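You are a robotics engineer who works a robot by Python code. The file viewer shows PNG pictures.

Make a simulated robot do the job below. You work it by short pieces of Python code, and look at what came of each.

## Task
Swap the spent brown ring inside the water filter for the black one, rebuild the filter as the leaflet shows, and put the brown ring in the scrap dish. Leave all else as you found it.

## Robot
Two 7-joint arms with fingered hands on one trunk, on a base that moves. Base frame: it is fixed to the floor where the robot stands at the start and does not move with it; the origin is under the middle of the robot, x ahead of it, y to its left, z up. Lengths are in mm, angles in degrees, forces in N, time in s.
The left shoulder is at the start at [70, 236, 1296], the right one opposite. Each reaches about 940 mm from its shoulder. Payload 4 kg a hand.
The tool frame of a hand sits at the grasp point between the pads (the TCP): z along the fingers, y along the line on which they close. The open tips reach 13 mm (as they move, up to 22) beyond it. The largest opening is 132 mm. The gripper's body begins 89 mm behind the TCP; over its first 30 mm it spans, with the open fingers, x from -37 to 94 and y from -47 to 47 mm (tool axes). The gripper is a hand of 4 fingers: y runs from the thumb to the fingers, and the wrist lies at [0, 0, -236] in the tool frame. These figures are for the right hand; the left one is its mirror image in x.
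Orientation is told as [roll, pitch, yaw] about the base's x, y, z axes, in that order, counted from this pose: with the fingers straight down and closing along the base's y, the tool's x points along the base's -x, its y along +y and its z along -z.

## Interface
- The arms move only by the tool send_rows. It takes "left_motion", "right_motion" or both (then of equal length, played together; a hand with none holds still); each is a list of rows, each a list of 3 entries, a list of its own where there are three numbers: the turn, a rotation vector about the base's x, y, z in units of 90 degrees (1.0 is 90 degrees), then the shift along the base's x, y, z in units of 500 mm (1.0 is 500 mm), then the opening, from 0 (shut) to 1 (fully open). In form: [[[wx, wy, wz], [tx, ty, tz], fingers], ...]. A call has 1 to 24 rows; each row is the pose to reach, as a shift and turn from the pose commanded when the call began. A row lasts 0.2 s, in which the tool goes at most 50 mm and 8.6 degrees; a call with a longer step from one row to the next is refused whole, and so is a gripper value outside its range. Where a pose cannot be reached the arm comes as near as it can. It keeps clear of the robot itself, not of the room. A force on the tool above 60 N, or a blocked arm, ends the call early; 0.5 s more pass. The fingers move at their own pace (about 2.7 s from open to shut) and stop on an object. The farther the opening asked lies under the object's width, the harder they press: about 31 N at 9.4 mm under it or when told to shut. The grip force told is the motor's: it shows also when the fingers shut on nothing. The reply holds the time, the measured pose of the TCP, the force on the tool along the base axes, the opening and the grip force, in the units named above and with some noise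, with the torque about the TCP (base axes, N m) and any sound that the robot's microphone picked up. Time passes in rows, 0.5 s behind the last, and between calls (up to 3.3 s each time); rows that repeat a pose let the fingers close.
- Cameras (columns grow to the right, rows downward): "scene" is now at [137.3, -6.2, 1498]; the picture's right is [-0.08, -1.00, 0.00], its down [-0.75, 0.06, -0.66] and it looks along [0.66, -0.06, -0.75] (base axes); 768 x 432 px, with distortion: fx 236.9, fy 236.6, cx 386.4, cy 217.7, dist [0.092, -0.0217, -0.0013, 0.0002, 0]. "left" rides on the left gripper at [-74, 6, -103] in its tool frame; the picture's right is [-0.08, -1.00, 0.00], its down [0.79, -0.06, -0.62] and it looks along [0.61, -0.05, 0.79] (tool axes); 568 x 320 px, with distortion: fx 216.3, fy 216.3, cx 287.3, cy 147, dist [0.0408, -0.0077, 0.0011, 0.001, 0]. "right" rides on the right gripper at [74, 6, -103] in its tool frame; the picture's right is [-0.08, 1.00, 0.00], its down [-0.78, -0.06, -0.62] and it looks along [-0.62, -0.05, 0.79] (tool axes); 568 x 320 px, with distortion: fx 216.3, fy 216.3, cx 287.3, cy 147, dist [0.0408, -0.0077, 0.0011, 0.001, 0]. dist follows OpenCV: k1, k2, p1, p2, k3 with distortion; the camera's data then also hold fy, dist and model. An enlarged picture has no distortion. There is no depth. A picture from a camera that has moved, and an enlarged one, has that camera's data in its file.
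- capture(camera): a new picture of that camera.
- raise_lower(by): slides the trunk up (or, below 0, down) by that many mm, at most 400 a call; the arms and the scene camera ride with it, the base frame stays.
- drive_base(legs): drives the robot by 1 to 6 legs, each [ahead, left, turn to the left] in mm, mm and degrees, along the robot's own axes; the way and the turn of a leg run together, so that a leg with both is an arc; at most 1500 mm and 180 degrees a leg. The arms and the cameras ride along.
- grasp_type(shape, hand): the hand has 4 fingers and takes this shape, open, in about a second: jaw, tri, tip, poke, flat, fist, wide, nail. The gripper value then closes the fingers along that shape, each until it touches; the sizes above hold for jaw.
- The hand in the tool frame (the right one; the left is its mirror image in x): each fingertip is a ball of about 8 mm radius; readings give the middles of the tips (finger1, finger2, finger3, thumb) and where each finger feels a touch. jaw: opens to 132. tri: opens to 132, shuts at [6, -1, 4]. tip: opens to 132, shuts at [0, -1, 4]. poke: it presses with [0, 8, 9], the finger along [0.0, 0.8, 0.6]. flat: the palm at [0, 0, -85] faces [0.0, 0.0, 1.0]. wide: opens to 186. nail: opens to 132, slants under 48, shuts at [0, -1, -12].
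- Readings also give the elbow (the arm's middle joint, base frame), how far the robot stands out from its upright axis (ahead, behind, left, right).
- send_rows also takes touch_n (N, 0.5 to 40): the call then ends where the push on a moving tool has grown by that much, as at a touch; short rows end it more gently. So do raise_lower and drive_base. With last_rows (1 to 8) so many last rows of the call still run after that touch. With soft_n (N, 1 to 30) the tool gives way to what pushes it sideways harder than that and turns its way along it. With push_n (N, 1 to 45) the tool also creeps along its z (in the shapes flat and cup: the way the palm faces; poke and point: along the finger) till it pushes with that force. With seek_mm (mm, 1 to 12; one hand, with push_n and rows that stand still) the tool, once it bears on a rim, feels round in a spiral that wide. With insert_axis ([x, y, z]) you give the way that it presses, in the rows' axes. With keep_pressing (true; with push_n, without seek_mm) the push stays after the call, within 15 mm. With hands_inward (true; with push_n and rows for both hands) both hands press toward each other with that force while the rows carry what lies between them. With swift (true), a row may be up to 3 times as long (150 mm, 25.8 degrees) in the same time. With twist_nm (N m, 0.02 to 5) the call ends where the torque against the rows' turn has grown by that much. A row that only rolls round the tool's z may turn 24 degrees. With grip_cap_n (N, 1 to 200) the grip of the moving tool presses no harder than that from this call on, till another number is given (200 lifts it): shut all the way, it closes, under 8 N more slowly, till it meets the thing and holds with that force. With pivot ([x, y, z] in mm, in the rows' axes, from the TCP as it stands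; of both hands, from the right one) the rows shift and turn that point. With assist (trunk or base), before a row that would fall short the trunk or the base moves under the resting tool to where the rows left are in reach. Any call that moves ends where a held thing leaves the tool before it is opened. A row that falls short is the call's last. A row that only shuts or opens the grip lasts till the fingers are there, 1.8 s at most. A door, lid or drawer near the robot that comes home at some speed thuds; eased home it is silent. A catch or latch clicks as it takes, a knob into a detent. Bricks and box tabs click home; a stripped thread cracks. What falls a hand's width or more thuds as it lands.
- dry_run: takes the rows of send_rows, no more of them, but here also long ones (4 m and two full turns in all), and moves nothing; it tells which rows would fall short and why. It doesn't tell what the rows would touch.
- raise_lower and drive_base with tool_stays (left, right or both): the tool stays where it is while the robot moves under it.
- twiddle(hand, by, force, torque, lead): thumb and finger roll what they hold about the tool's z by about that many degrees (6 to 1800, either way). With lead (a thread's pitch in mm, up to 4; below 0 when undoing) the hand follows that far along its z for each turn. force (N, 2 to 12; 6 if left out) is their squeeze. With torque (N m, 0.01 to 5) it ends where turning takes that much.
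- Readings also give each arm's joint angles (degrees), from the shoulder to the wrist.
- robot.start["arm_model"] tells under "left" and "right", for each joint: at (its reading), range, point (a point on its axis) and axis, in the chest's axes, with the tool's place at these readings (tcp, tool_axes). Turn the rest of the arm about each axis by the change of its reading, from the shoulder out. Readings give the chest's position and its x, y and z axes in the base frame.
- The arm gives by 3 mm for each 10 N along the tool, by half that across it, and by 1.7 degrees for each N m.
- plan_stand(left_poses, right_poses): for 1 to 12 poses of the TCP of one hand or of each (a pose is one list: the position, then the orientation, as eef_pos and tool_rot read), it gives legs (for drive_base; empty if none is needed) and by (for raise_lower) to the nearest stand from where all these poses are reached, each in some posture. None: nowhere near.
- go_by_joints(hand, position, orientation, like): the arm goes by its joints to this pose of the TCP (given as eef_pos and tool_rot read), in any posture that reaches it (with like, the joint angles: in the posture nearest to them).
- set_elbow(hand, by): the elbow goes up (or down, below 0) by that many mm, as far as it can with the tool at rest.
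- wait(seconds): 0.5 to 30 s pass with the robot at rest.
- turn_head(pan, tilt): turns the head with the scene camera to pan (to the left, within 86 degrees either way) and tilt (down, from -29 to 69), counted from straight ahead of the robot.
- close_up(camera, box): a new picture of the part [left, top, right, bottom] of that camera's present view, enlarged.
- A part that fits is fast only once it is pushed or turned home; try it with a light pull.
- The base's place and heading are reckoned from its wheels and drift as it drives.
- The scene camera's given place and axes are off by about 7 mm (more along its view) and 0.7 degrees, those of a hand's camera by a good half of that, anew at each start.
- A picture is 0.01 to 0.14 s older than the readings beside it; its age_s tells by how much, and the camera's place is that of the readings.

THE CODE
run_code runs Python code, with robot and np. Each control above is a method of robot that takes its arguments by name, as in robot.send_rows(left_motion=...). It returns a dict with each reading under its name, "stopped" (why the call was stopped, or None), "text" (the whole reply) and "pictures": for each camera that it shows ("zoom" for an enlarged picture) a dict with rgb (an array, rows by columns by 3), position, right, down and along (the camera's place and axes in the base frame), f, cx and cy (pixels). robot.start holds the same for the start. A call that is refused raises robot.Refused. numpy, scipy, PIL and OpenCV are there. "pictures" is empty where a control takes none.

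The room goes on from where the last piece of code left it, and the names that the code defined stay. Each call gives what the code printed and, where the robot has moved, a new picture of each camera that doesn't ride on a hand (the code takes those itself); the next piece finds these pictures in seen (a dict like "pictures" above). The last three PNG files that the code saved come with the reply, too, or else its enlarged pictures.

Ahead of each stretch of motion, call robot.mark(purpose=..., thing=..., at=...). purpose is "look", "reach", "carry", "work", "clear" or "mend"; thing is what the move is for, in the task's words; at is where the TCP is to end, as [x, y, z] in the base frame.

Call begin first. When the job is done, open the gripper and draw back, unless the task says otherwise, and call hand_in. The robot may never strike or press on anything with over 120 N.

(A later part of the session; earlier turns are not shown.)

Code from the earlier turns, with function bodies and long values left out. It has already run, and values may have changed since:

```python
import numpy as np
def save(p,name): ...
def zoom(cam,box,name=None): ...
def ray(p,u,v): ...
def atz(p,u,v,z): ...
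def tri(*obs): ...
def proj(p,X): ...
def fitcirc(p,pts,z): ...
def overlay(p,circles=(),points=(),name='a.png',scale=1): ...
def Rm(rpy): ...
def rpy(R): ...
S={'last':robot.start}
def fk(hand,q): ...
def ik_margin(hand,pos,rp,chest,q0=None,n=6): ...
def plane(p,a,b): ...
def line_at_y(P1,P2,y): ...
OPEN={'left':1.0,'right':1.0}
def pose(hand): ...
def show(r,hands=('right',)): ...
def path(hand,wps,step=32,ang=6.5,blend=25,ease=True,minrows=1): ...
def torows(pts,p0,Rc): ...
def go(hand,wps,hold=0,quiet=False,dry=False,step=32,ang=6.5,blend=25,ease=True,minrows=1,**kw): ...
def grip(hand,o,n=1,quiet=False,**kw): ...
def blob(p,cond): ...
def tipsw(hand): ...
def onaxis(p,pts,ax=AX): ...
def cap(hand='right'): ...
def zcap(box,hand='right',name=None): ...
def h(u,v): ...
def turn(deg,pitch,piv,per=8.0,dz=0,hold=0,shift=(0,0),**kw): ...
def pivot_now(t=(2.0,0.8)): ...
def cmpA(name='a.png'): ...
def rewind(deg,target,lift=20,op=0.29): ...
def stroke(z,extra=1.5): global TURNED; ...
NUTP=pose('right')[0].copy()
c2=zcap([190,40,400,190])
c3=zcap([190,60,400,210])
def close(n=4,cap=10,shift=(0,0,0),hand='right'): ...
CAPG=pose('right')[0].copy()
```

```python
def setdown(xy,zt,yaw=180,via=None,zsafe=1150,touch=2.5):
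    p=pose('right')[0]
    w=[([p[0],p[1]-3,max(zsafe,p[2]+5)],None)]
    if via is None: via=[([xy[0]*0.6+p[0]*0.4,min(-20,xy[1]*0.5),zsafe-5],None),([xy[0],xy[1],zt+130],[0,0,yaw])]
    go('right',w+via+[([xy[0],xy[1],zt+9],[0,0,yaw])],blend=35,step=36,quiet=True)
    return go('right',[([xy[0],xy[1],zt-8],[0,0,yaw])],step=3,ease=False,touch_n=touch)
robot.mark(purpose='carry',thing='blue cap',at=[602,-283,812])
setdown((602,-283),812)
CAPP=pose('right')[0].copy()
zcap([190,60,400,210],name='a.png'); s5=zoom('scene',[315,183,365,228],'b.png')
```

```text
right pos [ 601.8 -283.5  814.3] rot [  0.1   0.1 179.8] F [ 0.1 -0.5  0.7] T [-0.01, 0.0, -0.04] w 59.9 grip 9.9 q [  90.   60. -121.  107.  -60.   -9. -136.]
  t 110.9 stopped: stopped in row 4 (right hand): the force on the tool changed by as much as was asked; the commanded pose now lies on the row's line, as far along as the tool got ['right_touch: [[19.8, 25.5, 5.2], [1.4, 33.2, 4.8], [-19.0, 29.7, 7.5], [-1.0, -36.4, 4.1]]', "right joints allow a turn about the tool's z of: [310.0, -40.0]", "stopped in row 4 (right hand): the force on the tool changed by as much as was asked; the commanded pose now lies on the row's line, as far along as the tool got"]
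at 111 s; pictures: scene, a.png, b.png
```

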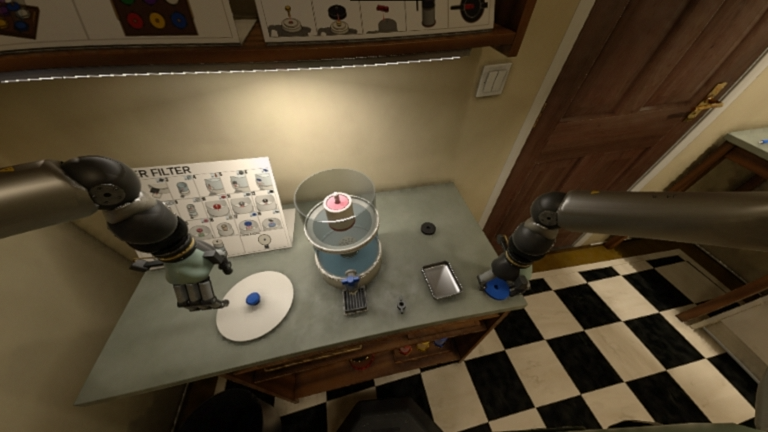

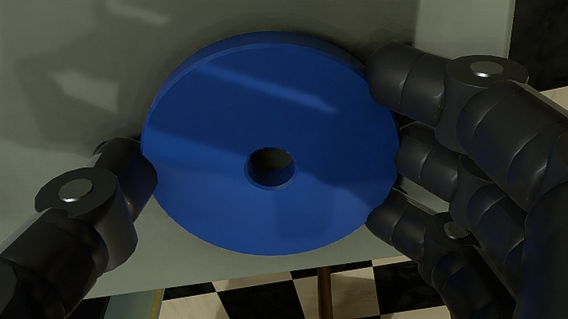

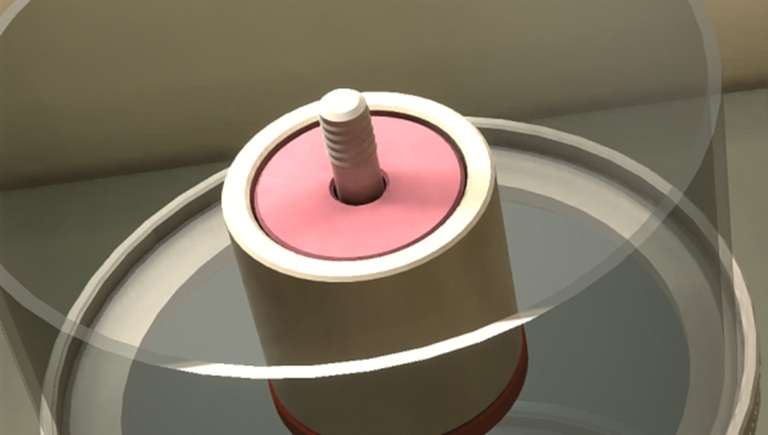

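```python
def leave_to_filter(op0,op1,z=1140,zsafe=1150):
    p=pose('right')[0]
    grip('right',op0,quiet=True)
    return go('right',[(p+[0,0,45],None,op0),([p[0]*0.8+733*0.2,min(-25,p[1]*0.6),1090],[0,0,180],op1),([p[0]*0.35+733*0.65,45,zsafe],None,op1),([733.5,152.5,z],None,op1)],blend=35,step=36,quiet=True)
robot.mark(purpose='clear',thing='blue cap',at=[602,-283,860])
p=pose('right')[0]; grip('right',0.66,quiet=True)
robot.mark(purpose='reach',thing='shell',at=[733.5,153,1052])
go('right',[(p+[0,0,45],None,0.66),([630,-150,1090],[0,0,180],0.66),([690,45,1150],None,0.66),([733.5,153,1140],None,0.66),([733.5,153,1052],None,0.66)],blend=20,step=34)
c6=zcap([190,60,400,230]); overlay(c6,circles=[(733,152,1097,6.2),(733,152,1071.5,35)],points=list(tipsw('right')),name='a.png',scale=2)
zoom('scene',[305,178,375,228],'b.png'); zoom('scene',[470,265,530,310],'c.png');
```

```text
right pos [ 734.9  154.6 1052.1] rot [  -0.2   -0.1 -179.8] F [ 0.2  0.3 -0.8] T [0.01, 0.02, -0.02] w 87.8 grip 0.0 q [ 116.  -11. -121.   67.  -65.   38. -101.]
  t 117.7 stopped: None ["right joints allow a turn about the tool's z of: [280.0, -90.0]"]
at 118 s; pictures: scene, a.png, b.png, c.png
```

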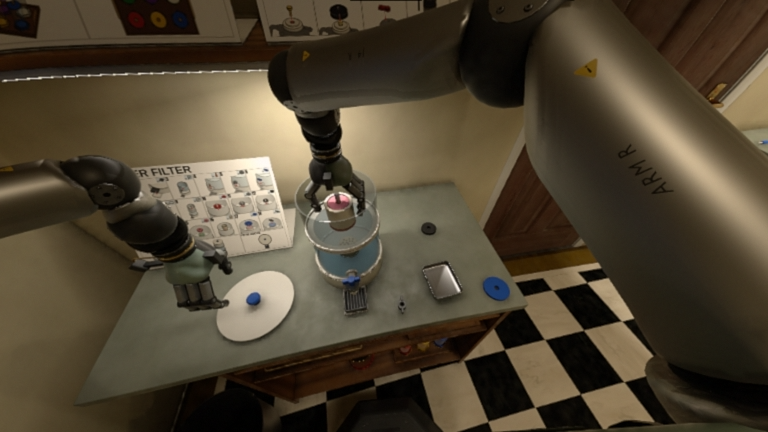

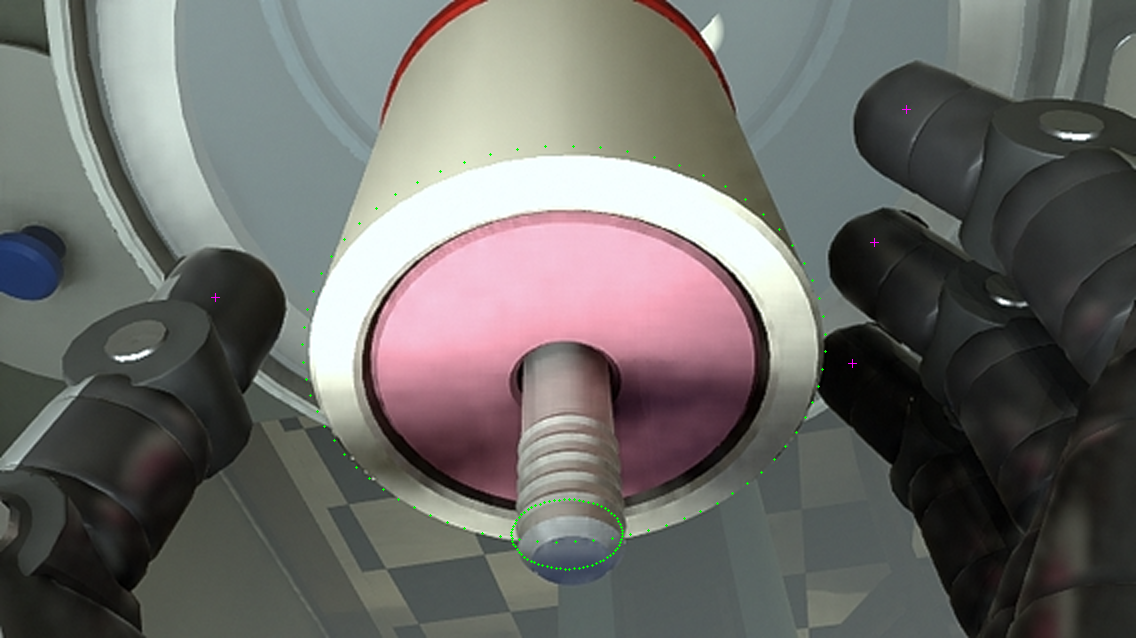

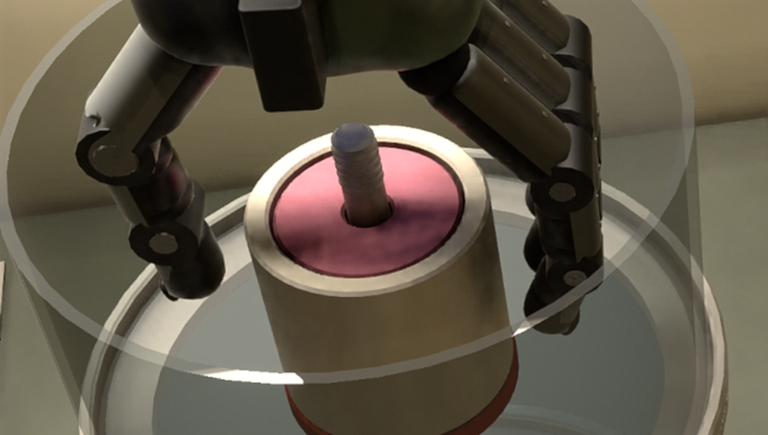

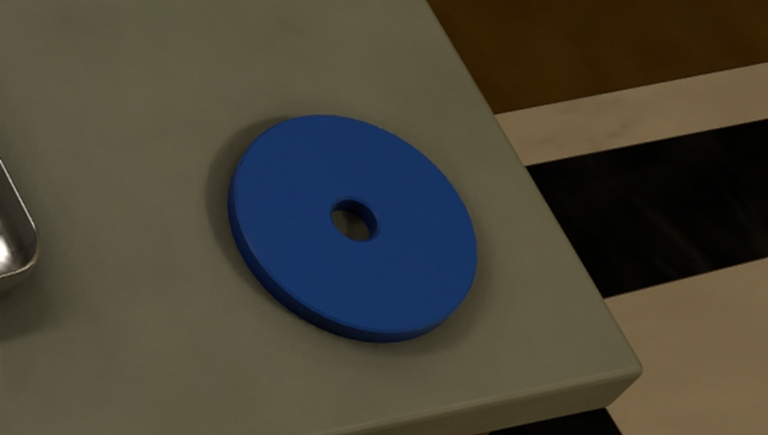

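```python
close(4,10,(-2,-1,0))
SHG=pose('right')[0].copy()
c7=zcap([190,60,400,230],name='a.png')
robot.mark(purpose='carry',thing='shell',at=[695,-272,848])
go('right',[(SHG+[0,0,75],None)],step=6,touch_n=5)
c8=zcap([190,60,400,230],name='b.png'); s6=zoom('scene',[305,178,375,238],'c.png')
```

```text
right pos [ 732.4  154.5 1050.8] rot [  -0.2   -0.1 -179.8] F [1.4 2.6 1.5] T [0.02, -0.04, -0.02] w 60.2 grip 9.9 q [ 116.  -11. -121.   68.  -65.   37. -101.]
  t 119.8 stopped: None ['left_mean force: [-0.06, -0.19, 0.01]', 'right_mean force: [0.48, 0.1, 0.48]', 'right_touch: [[18.7, 29.2, 4.6], [1.1, 34.0, 4.8], [-19.3, 27.7, 5.7], [-0.8, -33.9, 4.0]]', "right joints allow a turn about the tool's z of: [280.0, -90.0]"]
[[23.1, 33.9, 5.1], [0.1, 41.3, 5.3], [-23.3, 33.4, 4.6], [0.1, -41.2, 3.5]]
right pos [ 733.1  152.7 1126.3] rot [  -0.1   -0.2 -179.8] F [-0.3  0.  -0.8] T [-0.06, -0.05, 0.01] w 59.3 grip 10.2 q [ 124.  -12. -121.   64.  -70.   46. -105.]
  t 123.3 stopped: None ['right_touch: [[19.4, 29.3, 4.9], [1.3, 35.4, 4.8], [-19.7, 28.4, 5.2], [-1.2, -33.4, 4.4]]', "right joints allow a turn about the tool's z of: [280.0, -90.0]"]
at 123 s; pictures: scene, a.png, b.png, c.png
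```

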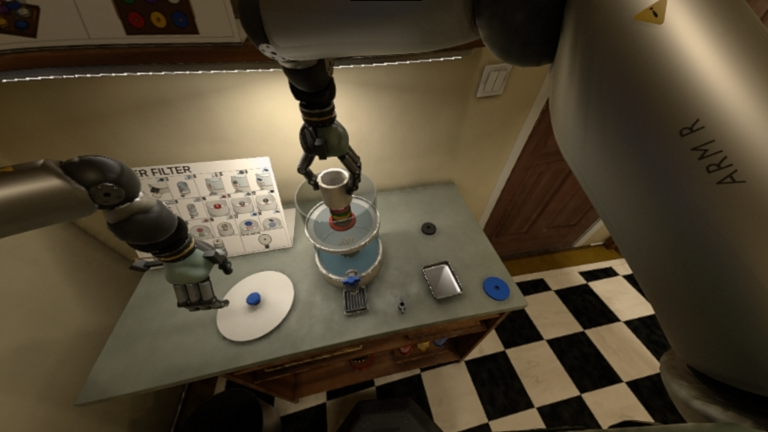

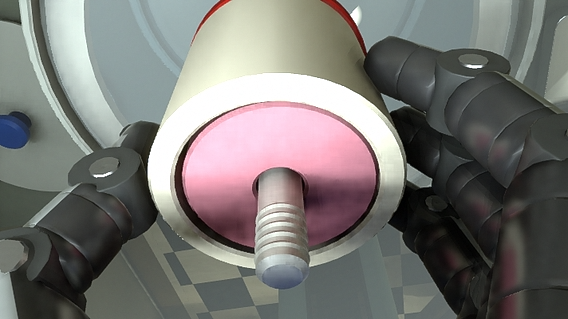

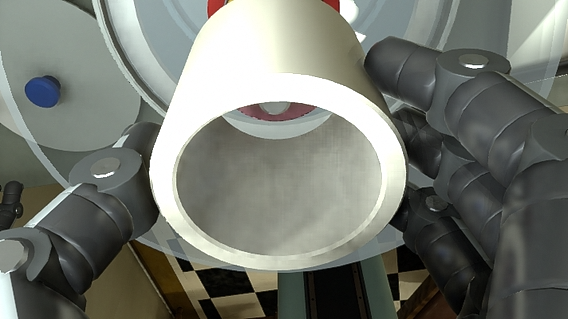

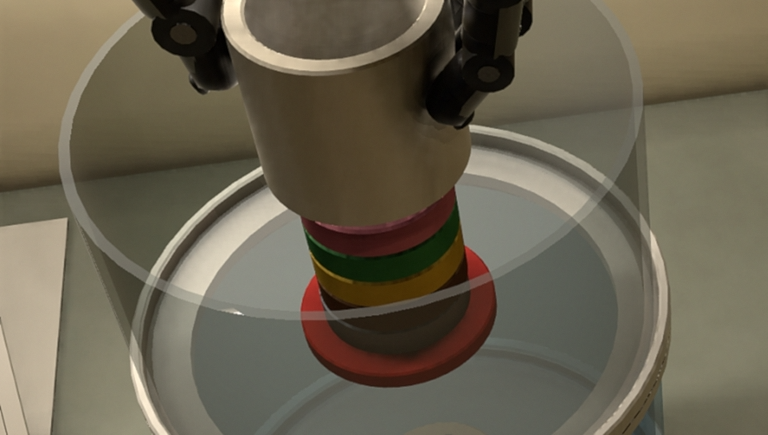

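```python
robot.mark(purpose='carry',thing='shell',at=[697,-272,846])
p=pose('right')[0]
go('right',[([p[0],p[1],1172],None),([715,-30,1168],None),([697,-272,1000],[0,0,180]),([697,-272,858],[0,0,180])],blend=15,step=34,quiet=True)
go('right',[([697,-272,835],[0,0,180])],step=3,ease=False,touch_n=2.5)
SHP=pose('right')[0].copy()
zcap([190,60,400,230],name='a.png'); s7=zoom('scene',[315,183,365,235],'b.png')
```

```text
right pos [ 696.2 -272.4  847.4] rot [  0.1   0.1 179.9] F [-0.1 -0.3 -0.6] T [0.0, -0.03, -0.03] w 59.0 grip 10.4 q [  99.   47. -129.   92.  -58.    5. -135.]
  t 130.4 stopped: stopped in row 6 (right hand): the force on the tool changed by as much as was asked; the commanded pose now lies on the row's line, as far along as the tool got ['right_touch: [[19.4, 30.0, 5.7], [0.2, 34.7, 5.1], [-20.0, 28.7, 5.5], [-1.1, -33.9, 2.7]]', "right joints allow a turn about the tool's z of: [320.0, -40.0]", "stopped in row 6 (right hand): the force on the tool changed by as much as was asked; the commanded pose now lies on the row's line, as far along as the tool got"]
at 130 s; pictures: scene, a.png, b.png
```

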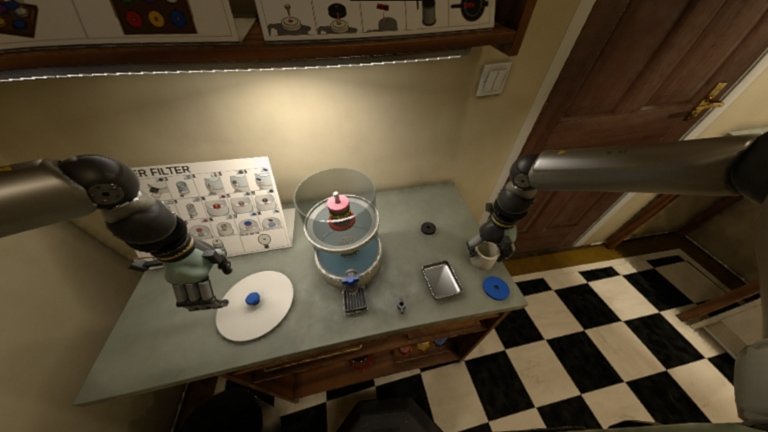

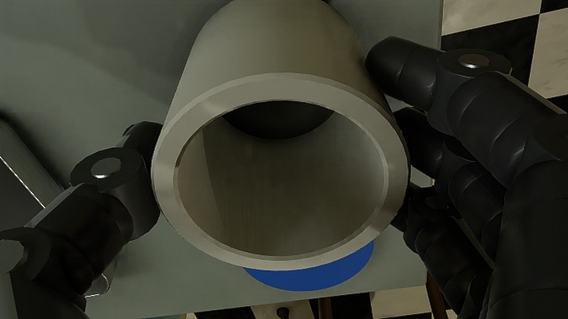

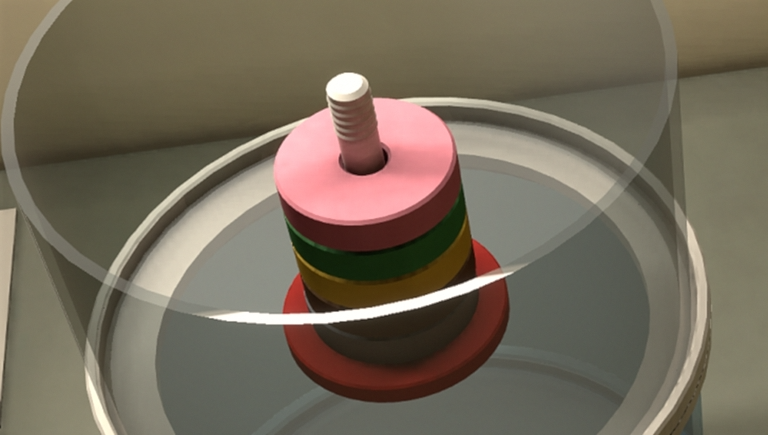

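```python
AXs=np.array([736.,151.])
print('pink top',onaxis(s7,[(275,172),(456,155),(380,98),(355,222),(305,120),(420,205),(435,118),(295,207)]))
print('pink/green',onaxis(s7,[(286,218),(320,245),(365,252),(420,236),(460,195)]))
print('green/yel',onaxis(s7,[(294,250),(325,275),(370,281),(425,264),(465,222)]))
print('yel/brown',onaxis(s7,[(301,278),(330,302),(375,308),(428,291),(469,250)]))
print('grey bottom',onaxis(s7,[(316,335),(345,359),(385,364),(435,348),(474,305)]))
robot.mark(purpose='clear',thing='shell',at=[697,-272,915])
p=pose('right')[0]; grip('right',0.64,quiet=True)
robot.mark(purpose='reach',thing='pink ring',at=[732.5,153.5,1071])
go('right',[(p+[0,0,70],None,0.64),([700,-130,1100],[0,0,180],0.56),([715,45,1150],None,0.55),([732.5,153.5,1138],None,0.55),([732.5,153.5,1071.5],None,0.55)],blend=20,step=34)
def ringview(ztop,name='a.png'):
    c=zcap([190,60,400,230]); overlay(c,circles=[(732.3,152,1097,6.2),(732.3,152,ztop,27.7)],points=list(tipsw('right')),name=name,scale=2); return c
c9=ringview(1071); zoom('scene',[305,178,375,228],'b.png');
```

```text
pink top {'z': np.float64(1065.5), 'c': array([735.8, 151. ]), 'r': 26.9, 'e': 0.6}
pink/green {'z': np.float64(1054.0), 'c': array([736.1, 150.8]), 'r': 28.0, 'e': 0.2}
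green/yel {'z': np.float64(1041.5), 'c': array([735.8, 151.3]), 'r': 28.2, 'e': 0.5}
yel/brown {'z': np.float64(1029.0), 'c': array([736.1, 151.6]), 'r': 28.4, 'e': 0.7}
grey bottom {'z': np.float64(1001.0), 'c': array([735.7, 152.4]), 'r': 27.4, 'e': 0.6}
right pos [ 731.7  152.6 1072. ] rot [ -0.1   0.  179.9] F [-0.7 -0.1 -0.5] T [0.01, 0.0, -0.02] w 73.1 grip 0.1 q [ 118.  -11. -121.   67.  -66.   39. -101.]
  t 137.3 stopped: None ["right joints allow a turn about the tool's z of: [280.0, -90.0]"]
at 137 s; pictures: scene, a.png, b.png
```

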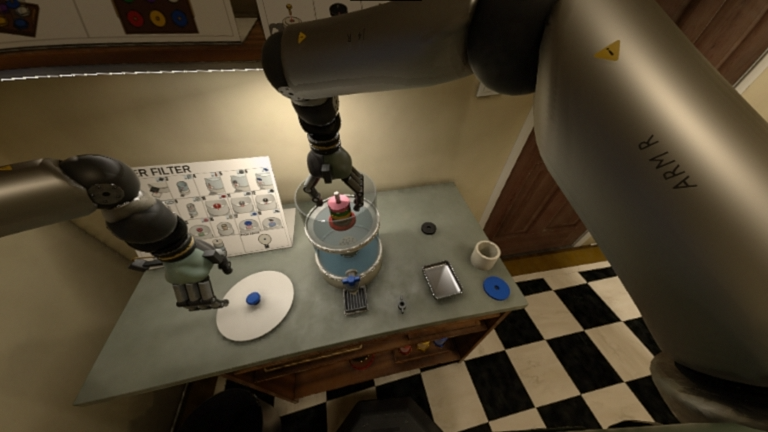

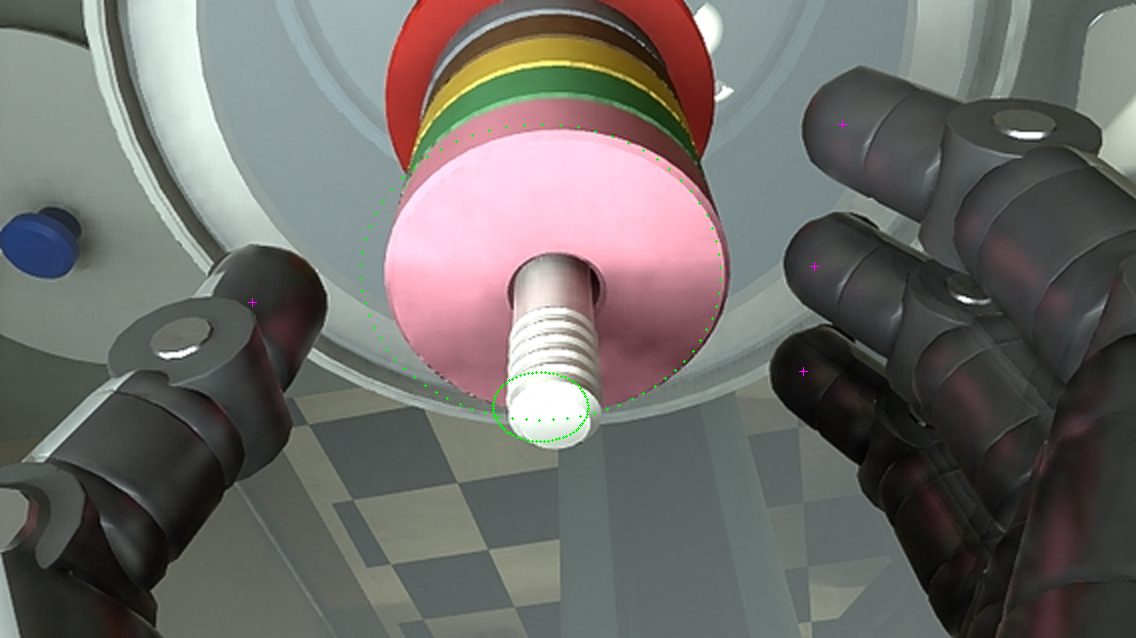

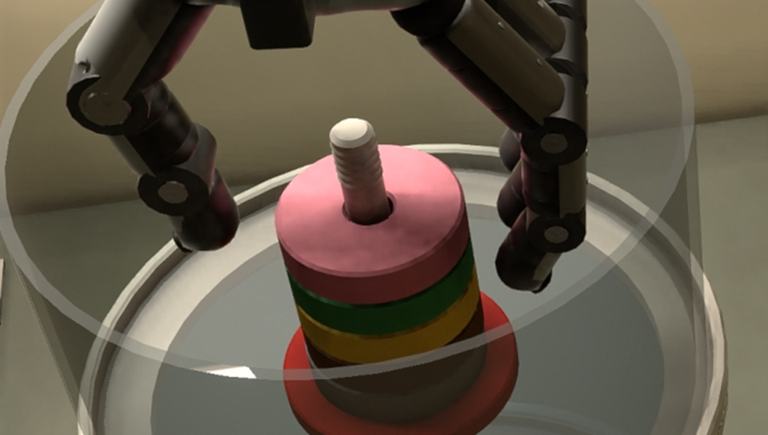

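```python
close(4,10,(0,0,-2))
G={}; PL={}; IM={}
G['pink']=pose('right')[0].copy()
IM['pink']=zcap([190,60,400,230],name='a.png')
robot.mark(purpose='carry',thing='pink ring',at=[787,-255,813])
r=go('right',[([G['pink'][0],G['pink'][1],1122],None)],step=6,touch_n=5)
IM['pink2']=zcap([190,60,400,230],name='b.png'); zoom('scene',[305,178,375,238],'c.png');
```

```text
right pos [ 732.6  153.3 1069.5] rot [ -0.1   0.  179.9] F [-0.6  0.2 -0.2] T [0.0, 0.01, 0.03] w 47.8 grip 0.1 q [ 118.  -11. -121.   67.  -66.   39. -101.]
  t 138.6 stopped: None ['left_mean force: [0.12, -0.26, -0.11]', 'right_mean force: [0.32, -0.05, -0.08]', 'right_touch: [-, [1.0, 25.8, 5.4], -, [-1.5, -26.7, 4.0]]', "right joints allow a turn about the tool's z of: [280.0, -90.0]"]
[[23.3, 30.9, 5.0], [0.1, 32.4, 5.4], [-23.7, 31.0, 5.3], [-0.3, -34.7, 3.5]]
right pos [ 731.1  152.6 1121.8] rot [ -0.1   0.1 179.9] F [-0.2  0.1  0. ] T [0.0, 0.0, 0.0] w 41.5 grip 9.9 q [ 124.  -12. -121.   65.  -69.   45. -104.]
  t 141.2 stopped: None ['right_touch: [[18.9, 17.4, 4.5], [1.7, 24.1, 4.8], [-19.2, 17.1, 4.9], [-1.0, -27.3, 3.8]]', "right joints allow a turn about the tool's z of: [280.0, -90.0]"]
at 141 s; pictures: scene, a.png, b.png, c.png
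```

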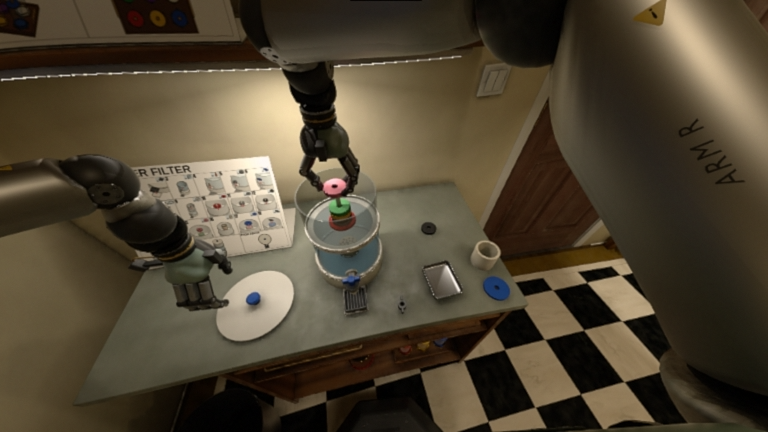

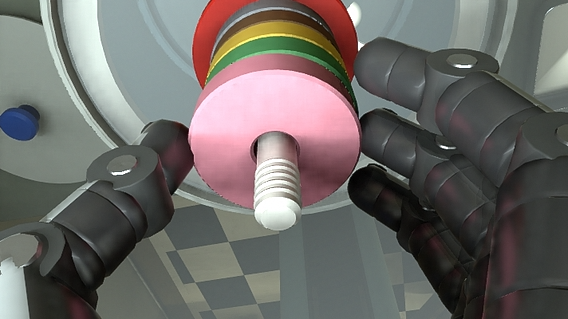

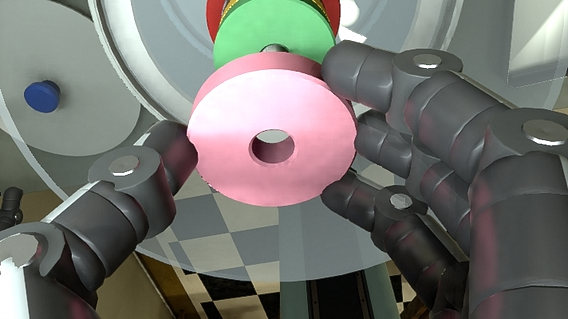

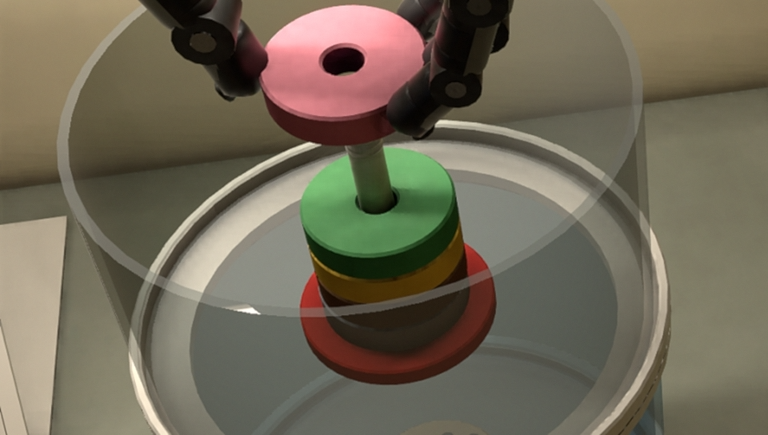

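```python
def close(cap=10,shift=None,hand='right',n=3):
    s=[0,0,0]; rows=[]
    if shift is not None:
        s=[float(x)/500 for x in shift]; rows.append([[0,0,0],s,float(OPEN[hand])])
    rows+=[[[0,0,0],s,0.0]]*n
    r=robot.send_rows(**{hand+'_motion':rows},grip_cap_n=cap); S['last']=r; OPEN[hand]=0; show(r,(hand,)); print(r[hand+'_fingertips']); return r
def lay(xy,zt=813,via=None,zs=1145):
    p=pose('right')[0]
    if via is None: via=[([(p[0]+xy[0])/2,-15,zs],None),([xy[0],xy[1],980],[0,0,180])]
    go('right',[([p[0],p[1]-8,zs],None)]+via+[([xy[0],xy[1],zt+9],[0,0,180])],blend=20,step=36,quiet=True)
    return go('right',[([xy[0],xy[1],zt-9],[0,0,180])],step=3,ease=False,touch_n=2.5)
robot.mark(purpose='carry',thing='pink ring',at=[787,-255,813])
lay((787,-255))
PL['pink']=pose('right')[0].copy()
zcap([190,60,400,230],name='a.png');
```

```text
right pos [ 788.4 -254.1  814.7] rot [ -0.2  -0.2 179.8] F [ 0.8 -0.4  0.9] T [-0.01, 0.0, -0.03] w 41.7 grip 9.5 q [  91.   30. -130.   64.  -54.   18. -141.]
  t 147.7 stopped: stopped in row 5 (right hand): the force on the tool changed by as much as was asked; the commanded pose now lies on the row's line, as far along as the tool got ['right_touch: [[20.0, 17.7, 6.0], [1.2, 24.1, 4.2], [-19.1, 17.4, 5.3], [-1.0, -27.4, 3.0]]', "right joints allow a turn about the tool's z of: [340.0, -40.0]", "stopped in row 5 (right hand): the force on the tool changed by as much as was asked; the commanded pose now lies on the row's line, as far along as the tool got"]
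at 148 s; pictures: scene, a.png
```

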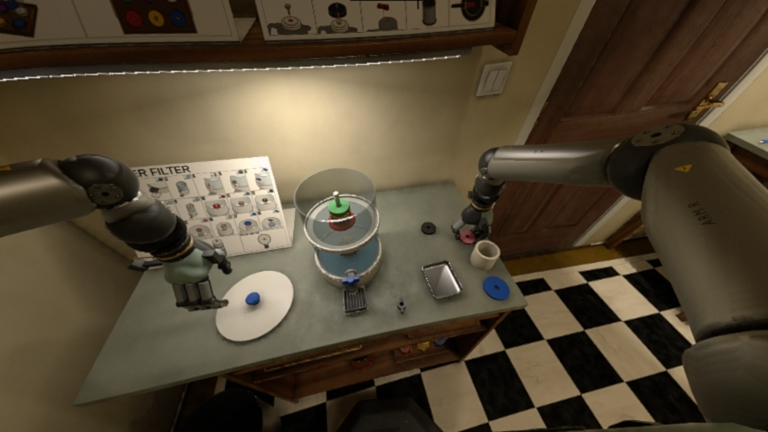

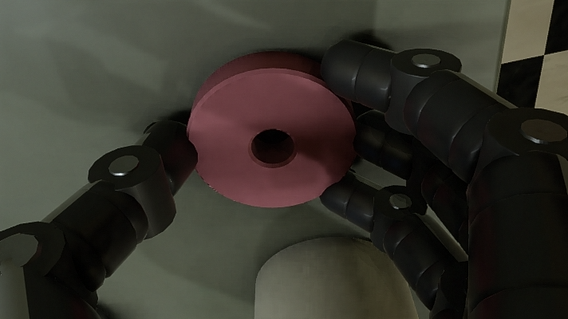

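```python
def back_to_ring(name,prev,ztop,mid=None):
    p=pose('right')[0]
    robot.mark(purpose='clear',thing=prev,at=[float(p[0]),float(p[1]),float(p[2]+60)])
    grip('right',0.53,quiet=True)
    robot.mark(purpose='reach',thing=name,at=[732.3,152.3,ztop])
    if mid is None: mid=[([p[0]*0.7+732*0.3,min(-30,p[1]*0.55),1090],[0,0,180],0.54),([p[0]*0.3+732*0.7,45,1148],None,0.54)]
    return go('right',[(p+[0,0,70],None,0.54)]+mid+[([732.3,152.3,1138],None,0.54),([732.3,152.3,ztop],None,0.54)],blend=20,step=34)
back_to_ring('green ring','pink ring',1056.5)
c10=ringview(1056.5); zoom('scene',[305,178,375,228],'b.png');
```

```text
right pos [ 733.4  151.6 1057.1] rot [   0.1    0.1 -179.7] F [0.3 0.1 0.7] T [-0.01, -0.03, 0.0] w 70.7 grip 0.1 q [ 116.  -10. -120.   67.  -68.   36. -102.]
  t 155.0 stopped: None ["right joints allow a turn about the tool's z of: [280.0, -90.0]"]
at 155 s; pictures: scene, a.png, b.png
```

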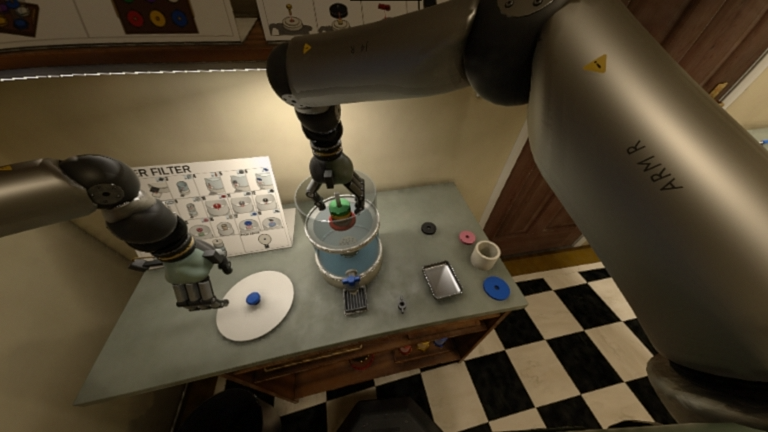

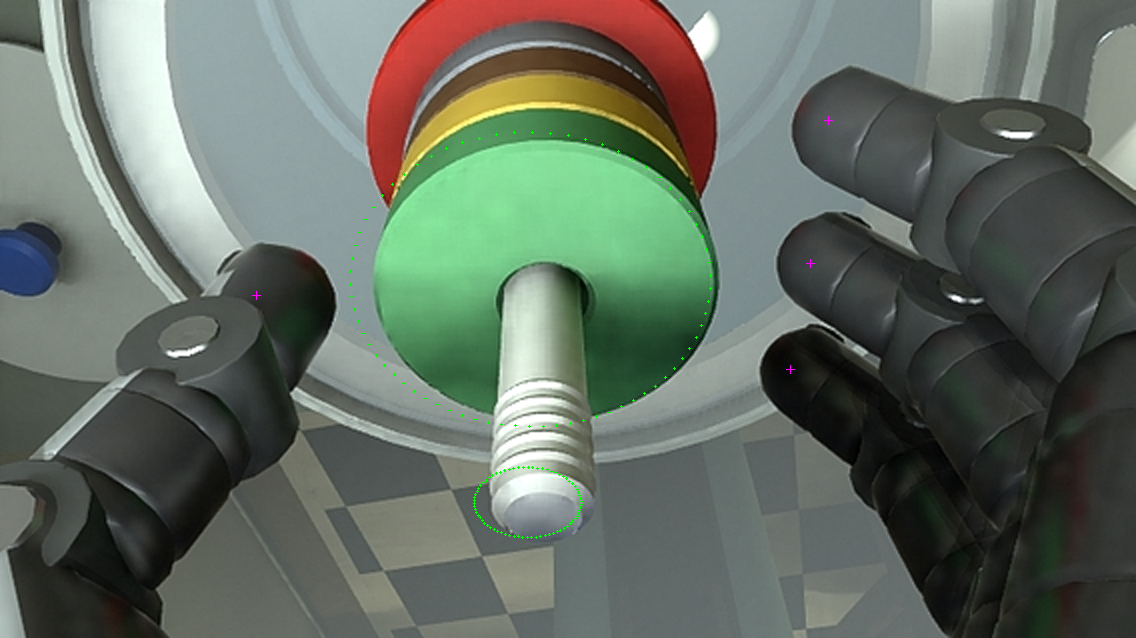

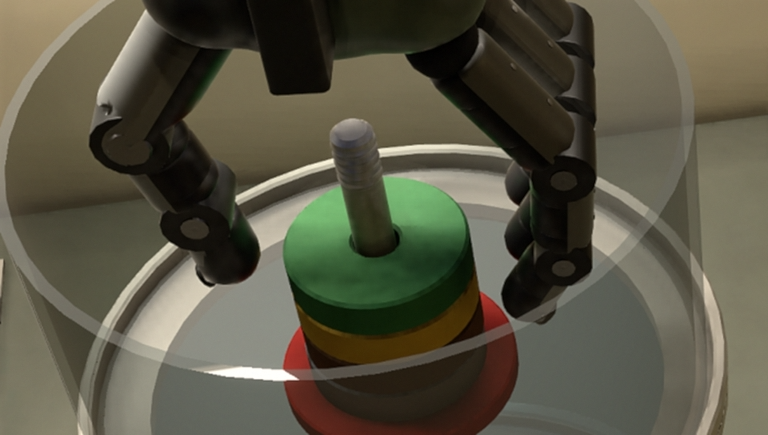

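```python
close(10,(-0.7,0,0))
G['green']=pose('right')[0].copy()
IM['green']=zcap([190,60,400,230],name='a.png')
robot.mark(purpose='carry',thing='green ring',at=[755,-140,814])
r=go('right',[([G['green'][0],G['green'][1],1120],None)],step=6,touch_n=5)
IM['green2']=zcap([190,60,400,230],name='b.png')
if not r['stopped'] and r['right_gripper_width']>35:
    lay((755,-140),zt=814,via=[([742,-20,1145],None),([755,-140,1040],[0,0,180])])
    PL['green']=pose('right')[0].copy()
    IM['green3']=zcap([190,20,400,230],name='c.png')
```

```text
right pos [ 731.5  151.8 1056.6] rot [   0.1    0.2 -179.7] F [ 0.1 -0.1 -0.1] T [0.0, 0.0, -0.01] w 44.2 grip 5.6 q [ 116.  -10. -120.   67.  -68.   36. -102.]
  t 157.1 stopped: None ['left_mean force: [-0.32, 0.08, 0.4]', 'right_mean force: [0.03, -0.08, -0.07]', 'right_touch: [[18.0, 16.9, 5.1], -, [-17.9, 17.1, 5.8], [-1.0, -27.7, 2.5]]', "right joints allow a turn about the tool's z of: [280.0, -90.0]"]
[[23.6, 23.0, 4.8], [0.1, 31.8, 5.5], [-22.2, 21.2, 5.7], [0.0, -36.2, 2.3]]
right pos [ 731.9  153.  1119.7] rot [   0.1    0.2 -179.7] F [ 0.1  0.  -0.6] T [-0.02, 0.02, -0.02] w 42.7 grip 9.9 q [ 122.  -11. -119.   64.  -72.   43. -106.]
  t 160.2 stopped: None ['right_touch: [[19.7, 18.5, 5.1], [0.5, 25.3, 4.9], [-19.4, 16.7, 5.1], [-1.1, -27.8, 2.6]]', "right joints allow a turn about the tool's z of: [280.0, -90.0]"]
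right pos [ 755.2 -141.7  815.2] rot [  0.    0.  179.8] F [ 0.3 -0.4 -1.2] T [0.02, 0.01, 0.01] w 42.8 grip 9.8 q [  91.   25. -126.   76.  -56.    9. -126.]
  t 165.8 stopped: stopped in row 5 (right hand): the force on the tool changed by as much as was asked; the commanded pose now lies on the row's line, as far along as the tool got ['right_touch: [[19.3, 18.6, 5.7], [0.9, 25.1, 5.6], [-19.1, 16.1, 5.6], [-1.0, -28.3, 2.9]]', "right joints allow a turn about the tool's z of: [320.0, -50.0]", "stopped in row 5 (right hand): the force on the tool changed by as much as was asked; the commanded pose now lies on the row's line, as far along as the tool got"]
at 166 s; pictures: scene, a.png, b.png, c.png
```

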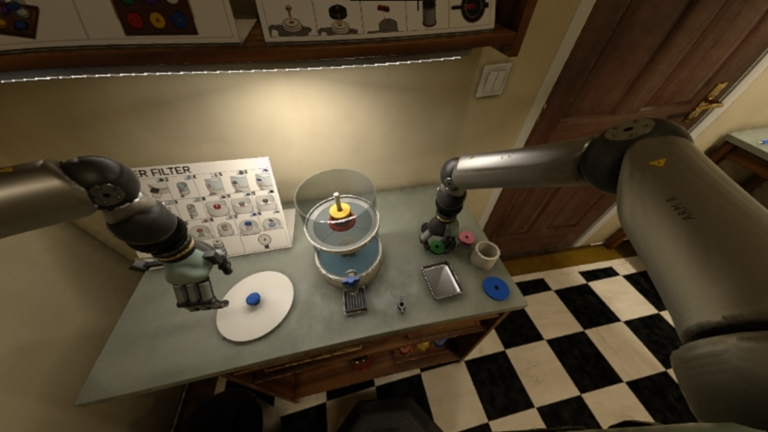

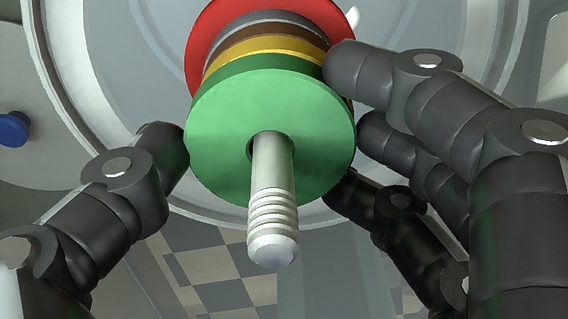

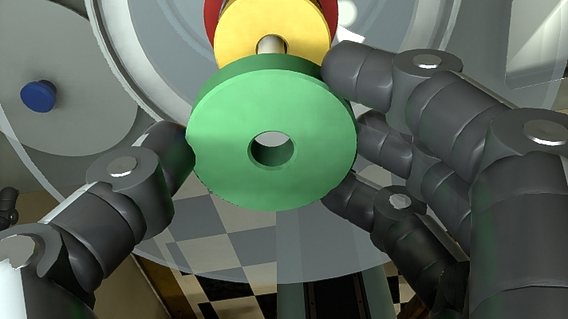

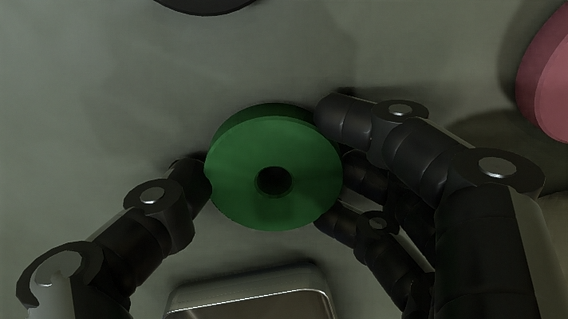

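```python
bk1=cap(); save(bk1,'c.png')
back_to_ring('yellow ring','green ring',1043.5,mid=[([748,-90,1100],[0,0,180],0.54),([738,45,1148],None,0.54)])
c11=ringview(1043.5); zoom('scene',[305,178,375,228],'b.png');
```

```text
right pos [ 731.7  152.6 1042.7] rot [   0.2    0.2 -179.8] F [-0.1  1.   0.3] T [-0.01, 0.0, 0.03] w 70.5 grip 0.0 q [ 116.  -11. -122.   68.  -64.   36. -100.]
  t 172.0 stopped: None ["right joints allow a turn about the tool's z of: [280.0, -90.0]"]
at 172 s; pictures: scene, c.png, a.png, b.png
```

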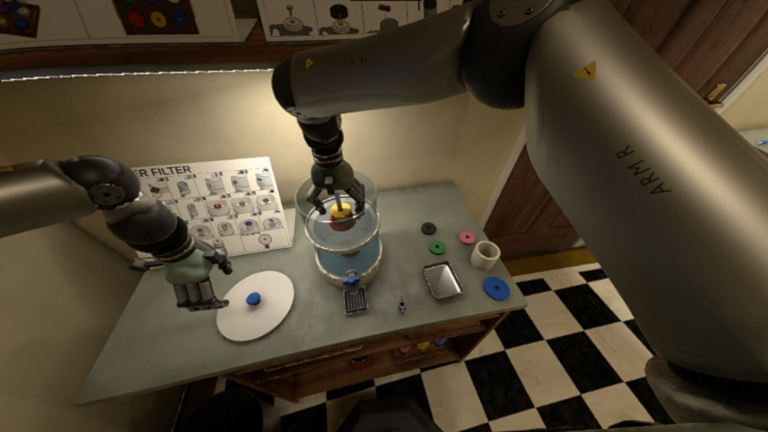

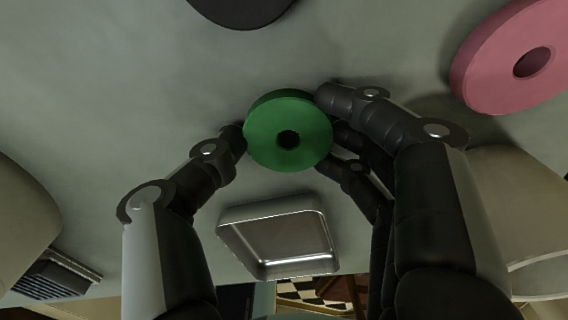

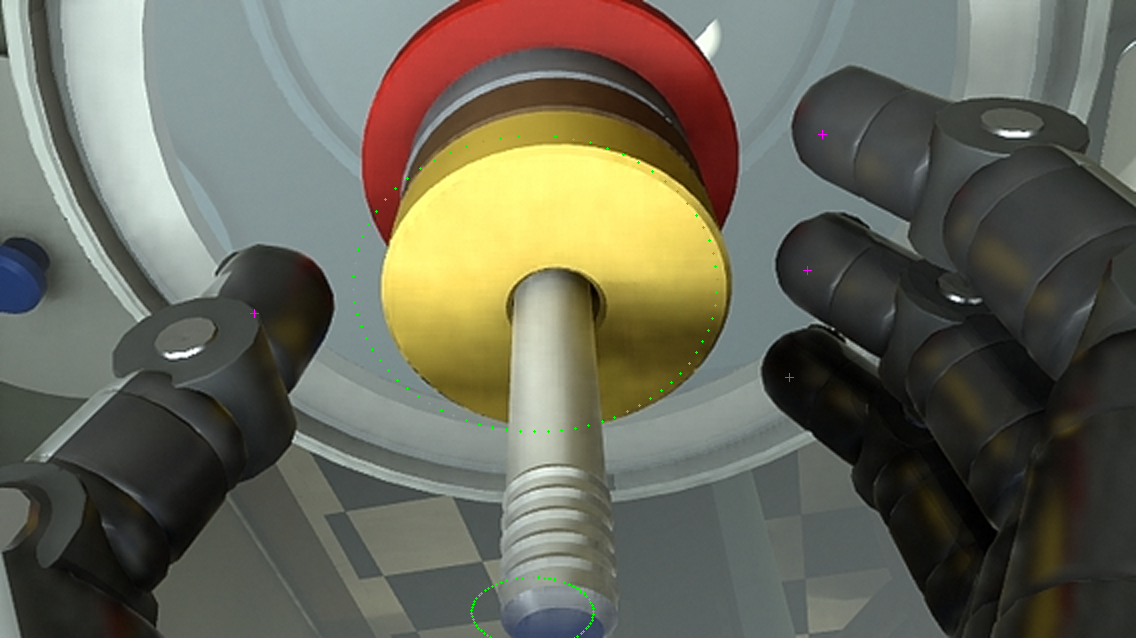

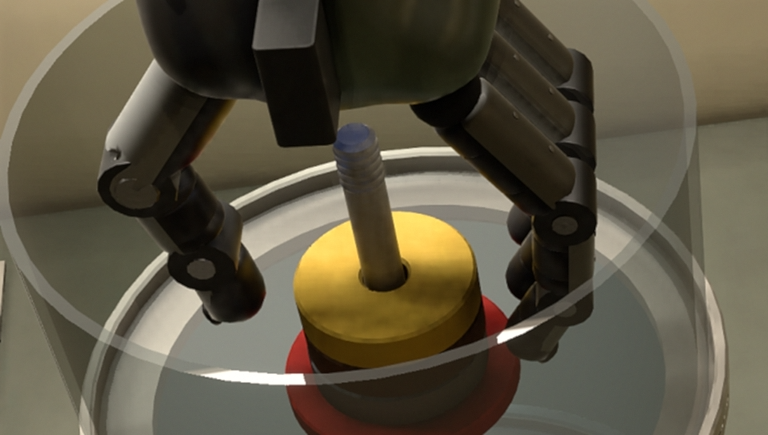

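```python
close(10,(-0.5,-1.5,0.5),n=4)
G['yellow']=pose('right')[0].copy()
IM['yellow']=zcap([190,60,400,230],name='a.png')
robot.mark(purpose='carry',thing='yellow ring',at=[643,-15,814])
r=go('right',[([G['yellow'][0],G['yellow'][1],1120],None)],step=6,touch_n=5)
IM['yellow2']=zcap([190,60,400,230],name='b.png')
if not r['stopped'] and r['right_gripper_width']>35:
    lay((643,-15),zt=814,via=[([655,-20,1142],None),([643,-22,1000],[0,0,180])])
    PL['yellow']=pose('right')[0].copy()
    save(cap(),'c.png')
```

```text
right pos [ 731.9  151.4 1041. ] rot [   0.1    0.2 -179.8] F [-0.4  0.1  0.1] T [-0.01, 0.0, -0.03] w 42.9 grip 9.1 q [ 116.  -10. -122.   68.  -64.   36. -100.]
  t 174.3 stopped: None ['left_mean force: [0.07, 0.11, -0.15]', 'right_mean force: [-0.07, 0.02, 0.44]', 'right_touch: [[18.7, 17.5, 6.0], -, [-18.2, 16.5, 5.0], [-1.6, -26.8, 4.1]]', "right joints allow a turn about the tool's z of: [280.0, -90.0]"]
[[22.7, 21.9, 5.9], [0.5, 31.9, 4.9], [-23.0, 21.7, 4.9], [0.6, -35.8, 4.5]]
right pos [ 731.8  152.5 1121.4] rot [   0.1    0.2 -179.8] F [ 0.3 -0.1 -0.7] T [-0.02, 0.03, 0.04] w 41.1 grip 10.9 q [ 124.  -12. -121.   66.  -69.   45. -104.]
  t 178.1 stopped: None ['right_touch: [[17.4, 16.8, 4.9], [1.1, 25.3, 4.0], [-18.8, 17.4, 5.3], [-0.9, -28.7, 4.3]]', "right joints allow a turn about the tool's z of: [280.0, -90.0]"]
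right pos [642.1 -14.2 814.2] rot [   0.    -0.1 -179.8] F [-0.3  0.2  1.4] T [-0.07, -0.03, -0.04] w 41.3 grip 10.1 q [  95.   15. -128.   98.  -53.    0.  -99.]
  t 183.4 stopped: stopped in row 5 (right hand): the force on the tool changed by as much as was asked; the commanded pose now lies on the row's line, as far along as the tool got ['right_touch: [[19.5, 17.8, 8.2], [1.3, 25.7, 4.7], [-19.3, 16.8, 4.9], [-0.6, -27.4, 4.7]]', "right joints allow a turn about the tool's z of: [280.0, -80.0]", "stopped in row 5 (right hand): the force on the tool changed by as much as was asked; the commanded pose now lies on the row's line, as far along as the tool got"]
at 183 s; pictures: scene, a.png, b.png, c.png
```

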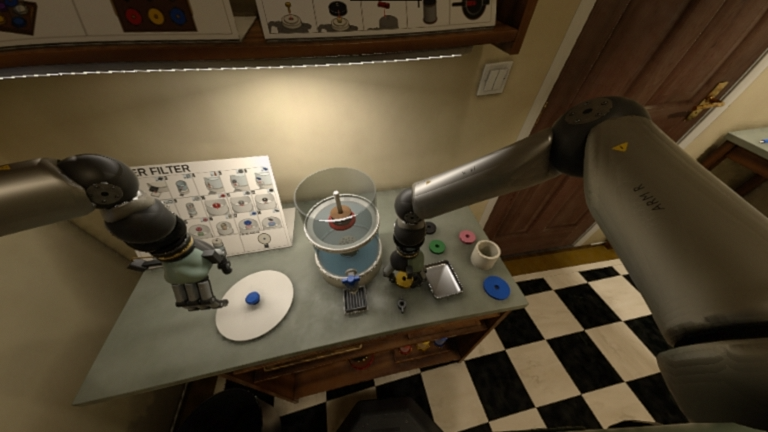

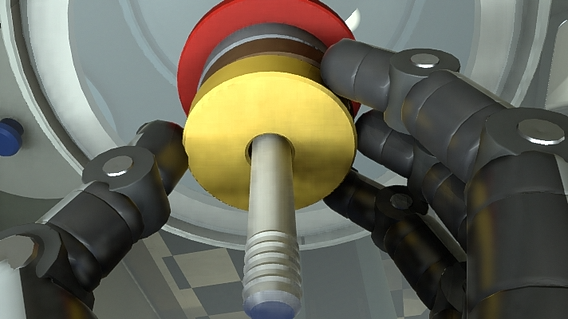

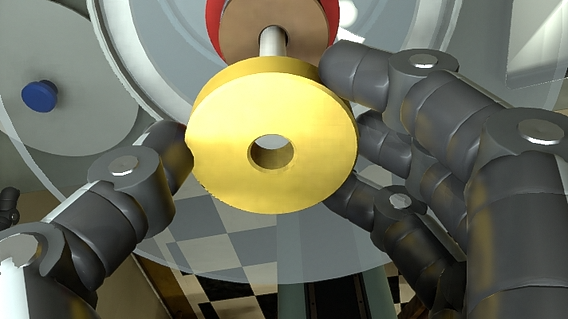

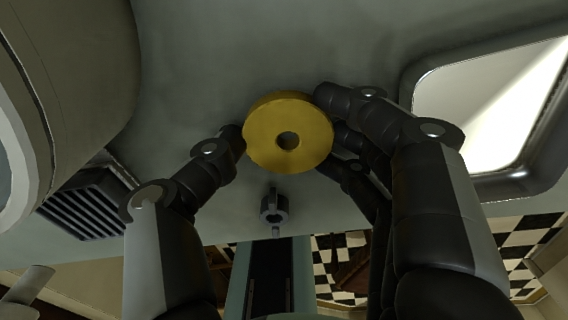

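```python
back_to_ring('brown ring','yellow ring',1031,mid=[([645,-18,1110],[0,0,180],0.54),([680,60,1150],None,0.54)])
c12=ringview(1030.5); zoom('scene',[305,178,375,238],'b.png');
```

```text
right pos [ 734.2  150.8 1032.5] rot [  0.1  -0.1 179.7] F [0.6 0.  0. ] T [0.02, 0.01, 0.01] w 70.3 grip 0.1 q [ 114.  -11. -122.   68.  -64.   36. -100.]
  t 191.0 stopped: None ["right joints allow a turn about the tool's z of: [280.0, -90.0]"]
at 191 s; pictures: scene, a.png, b.png
```

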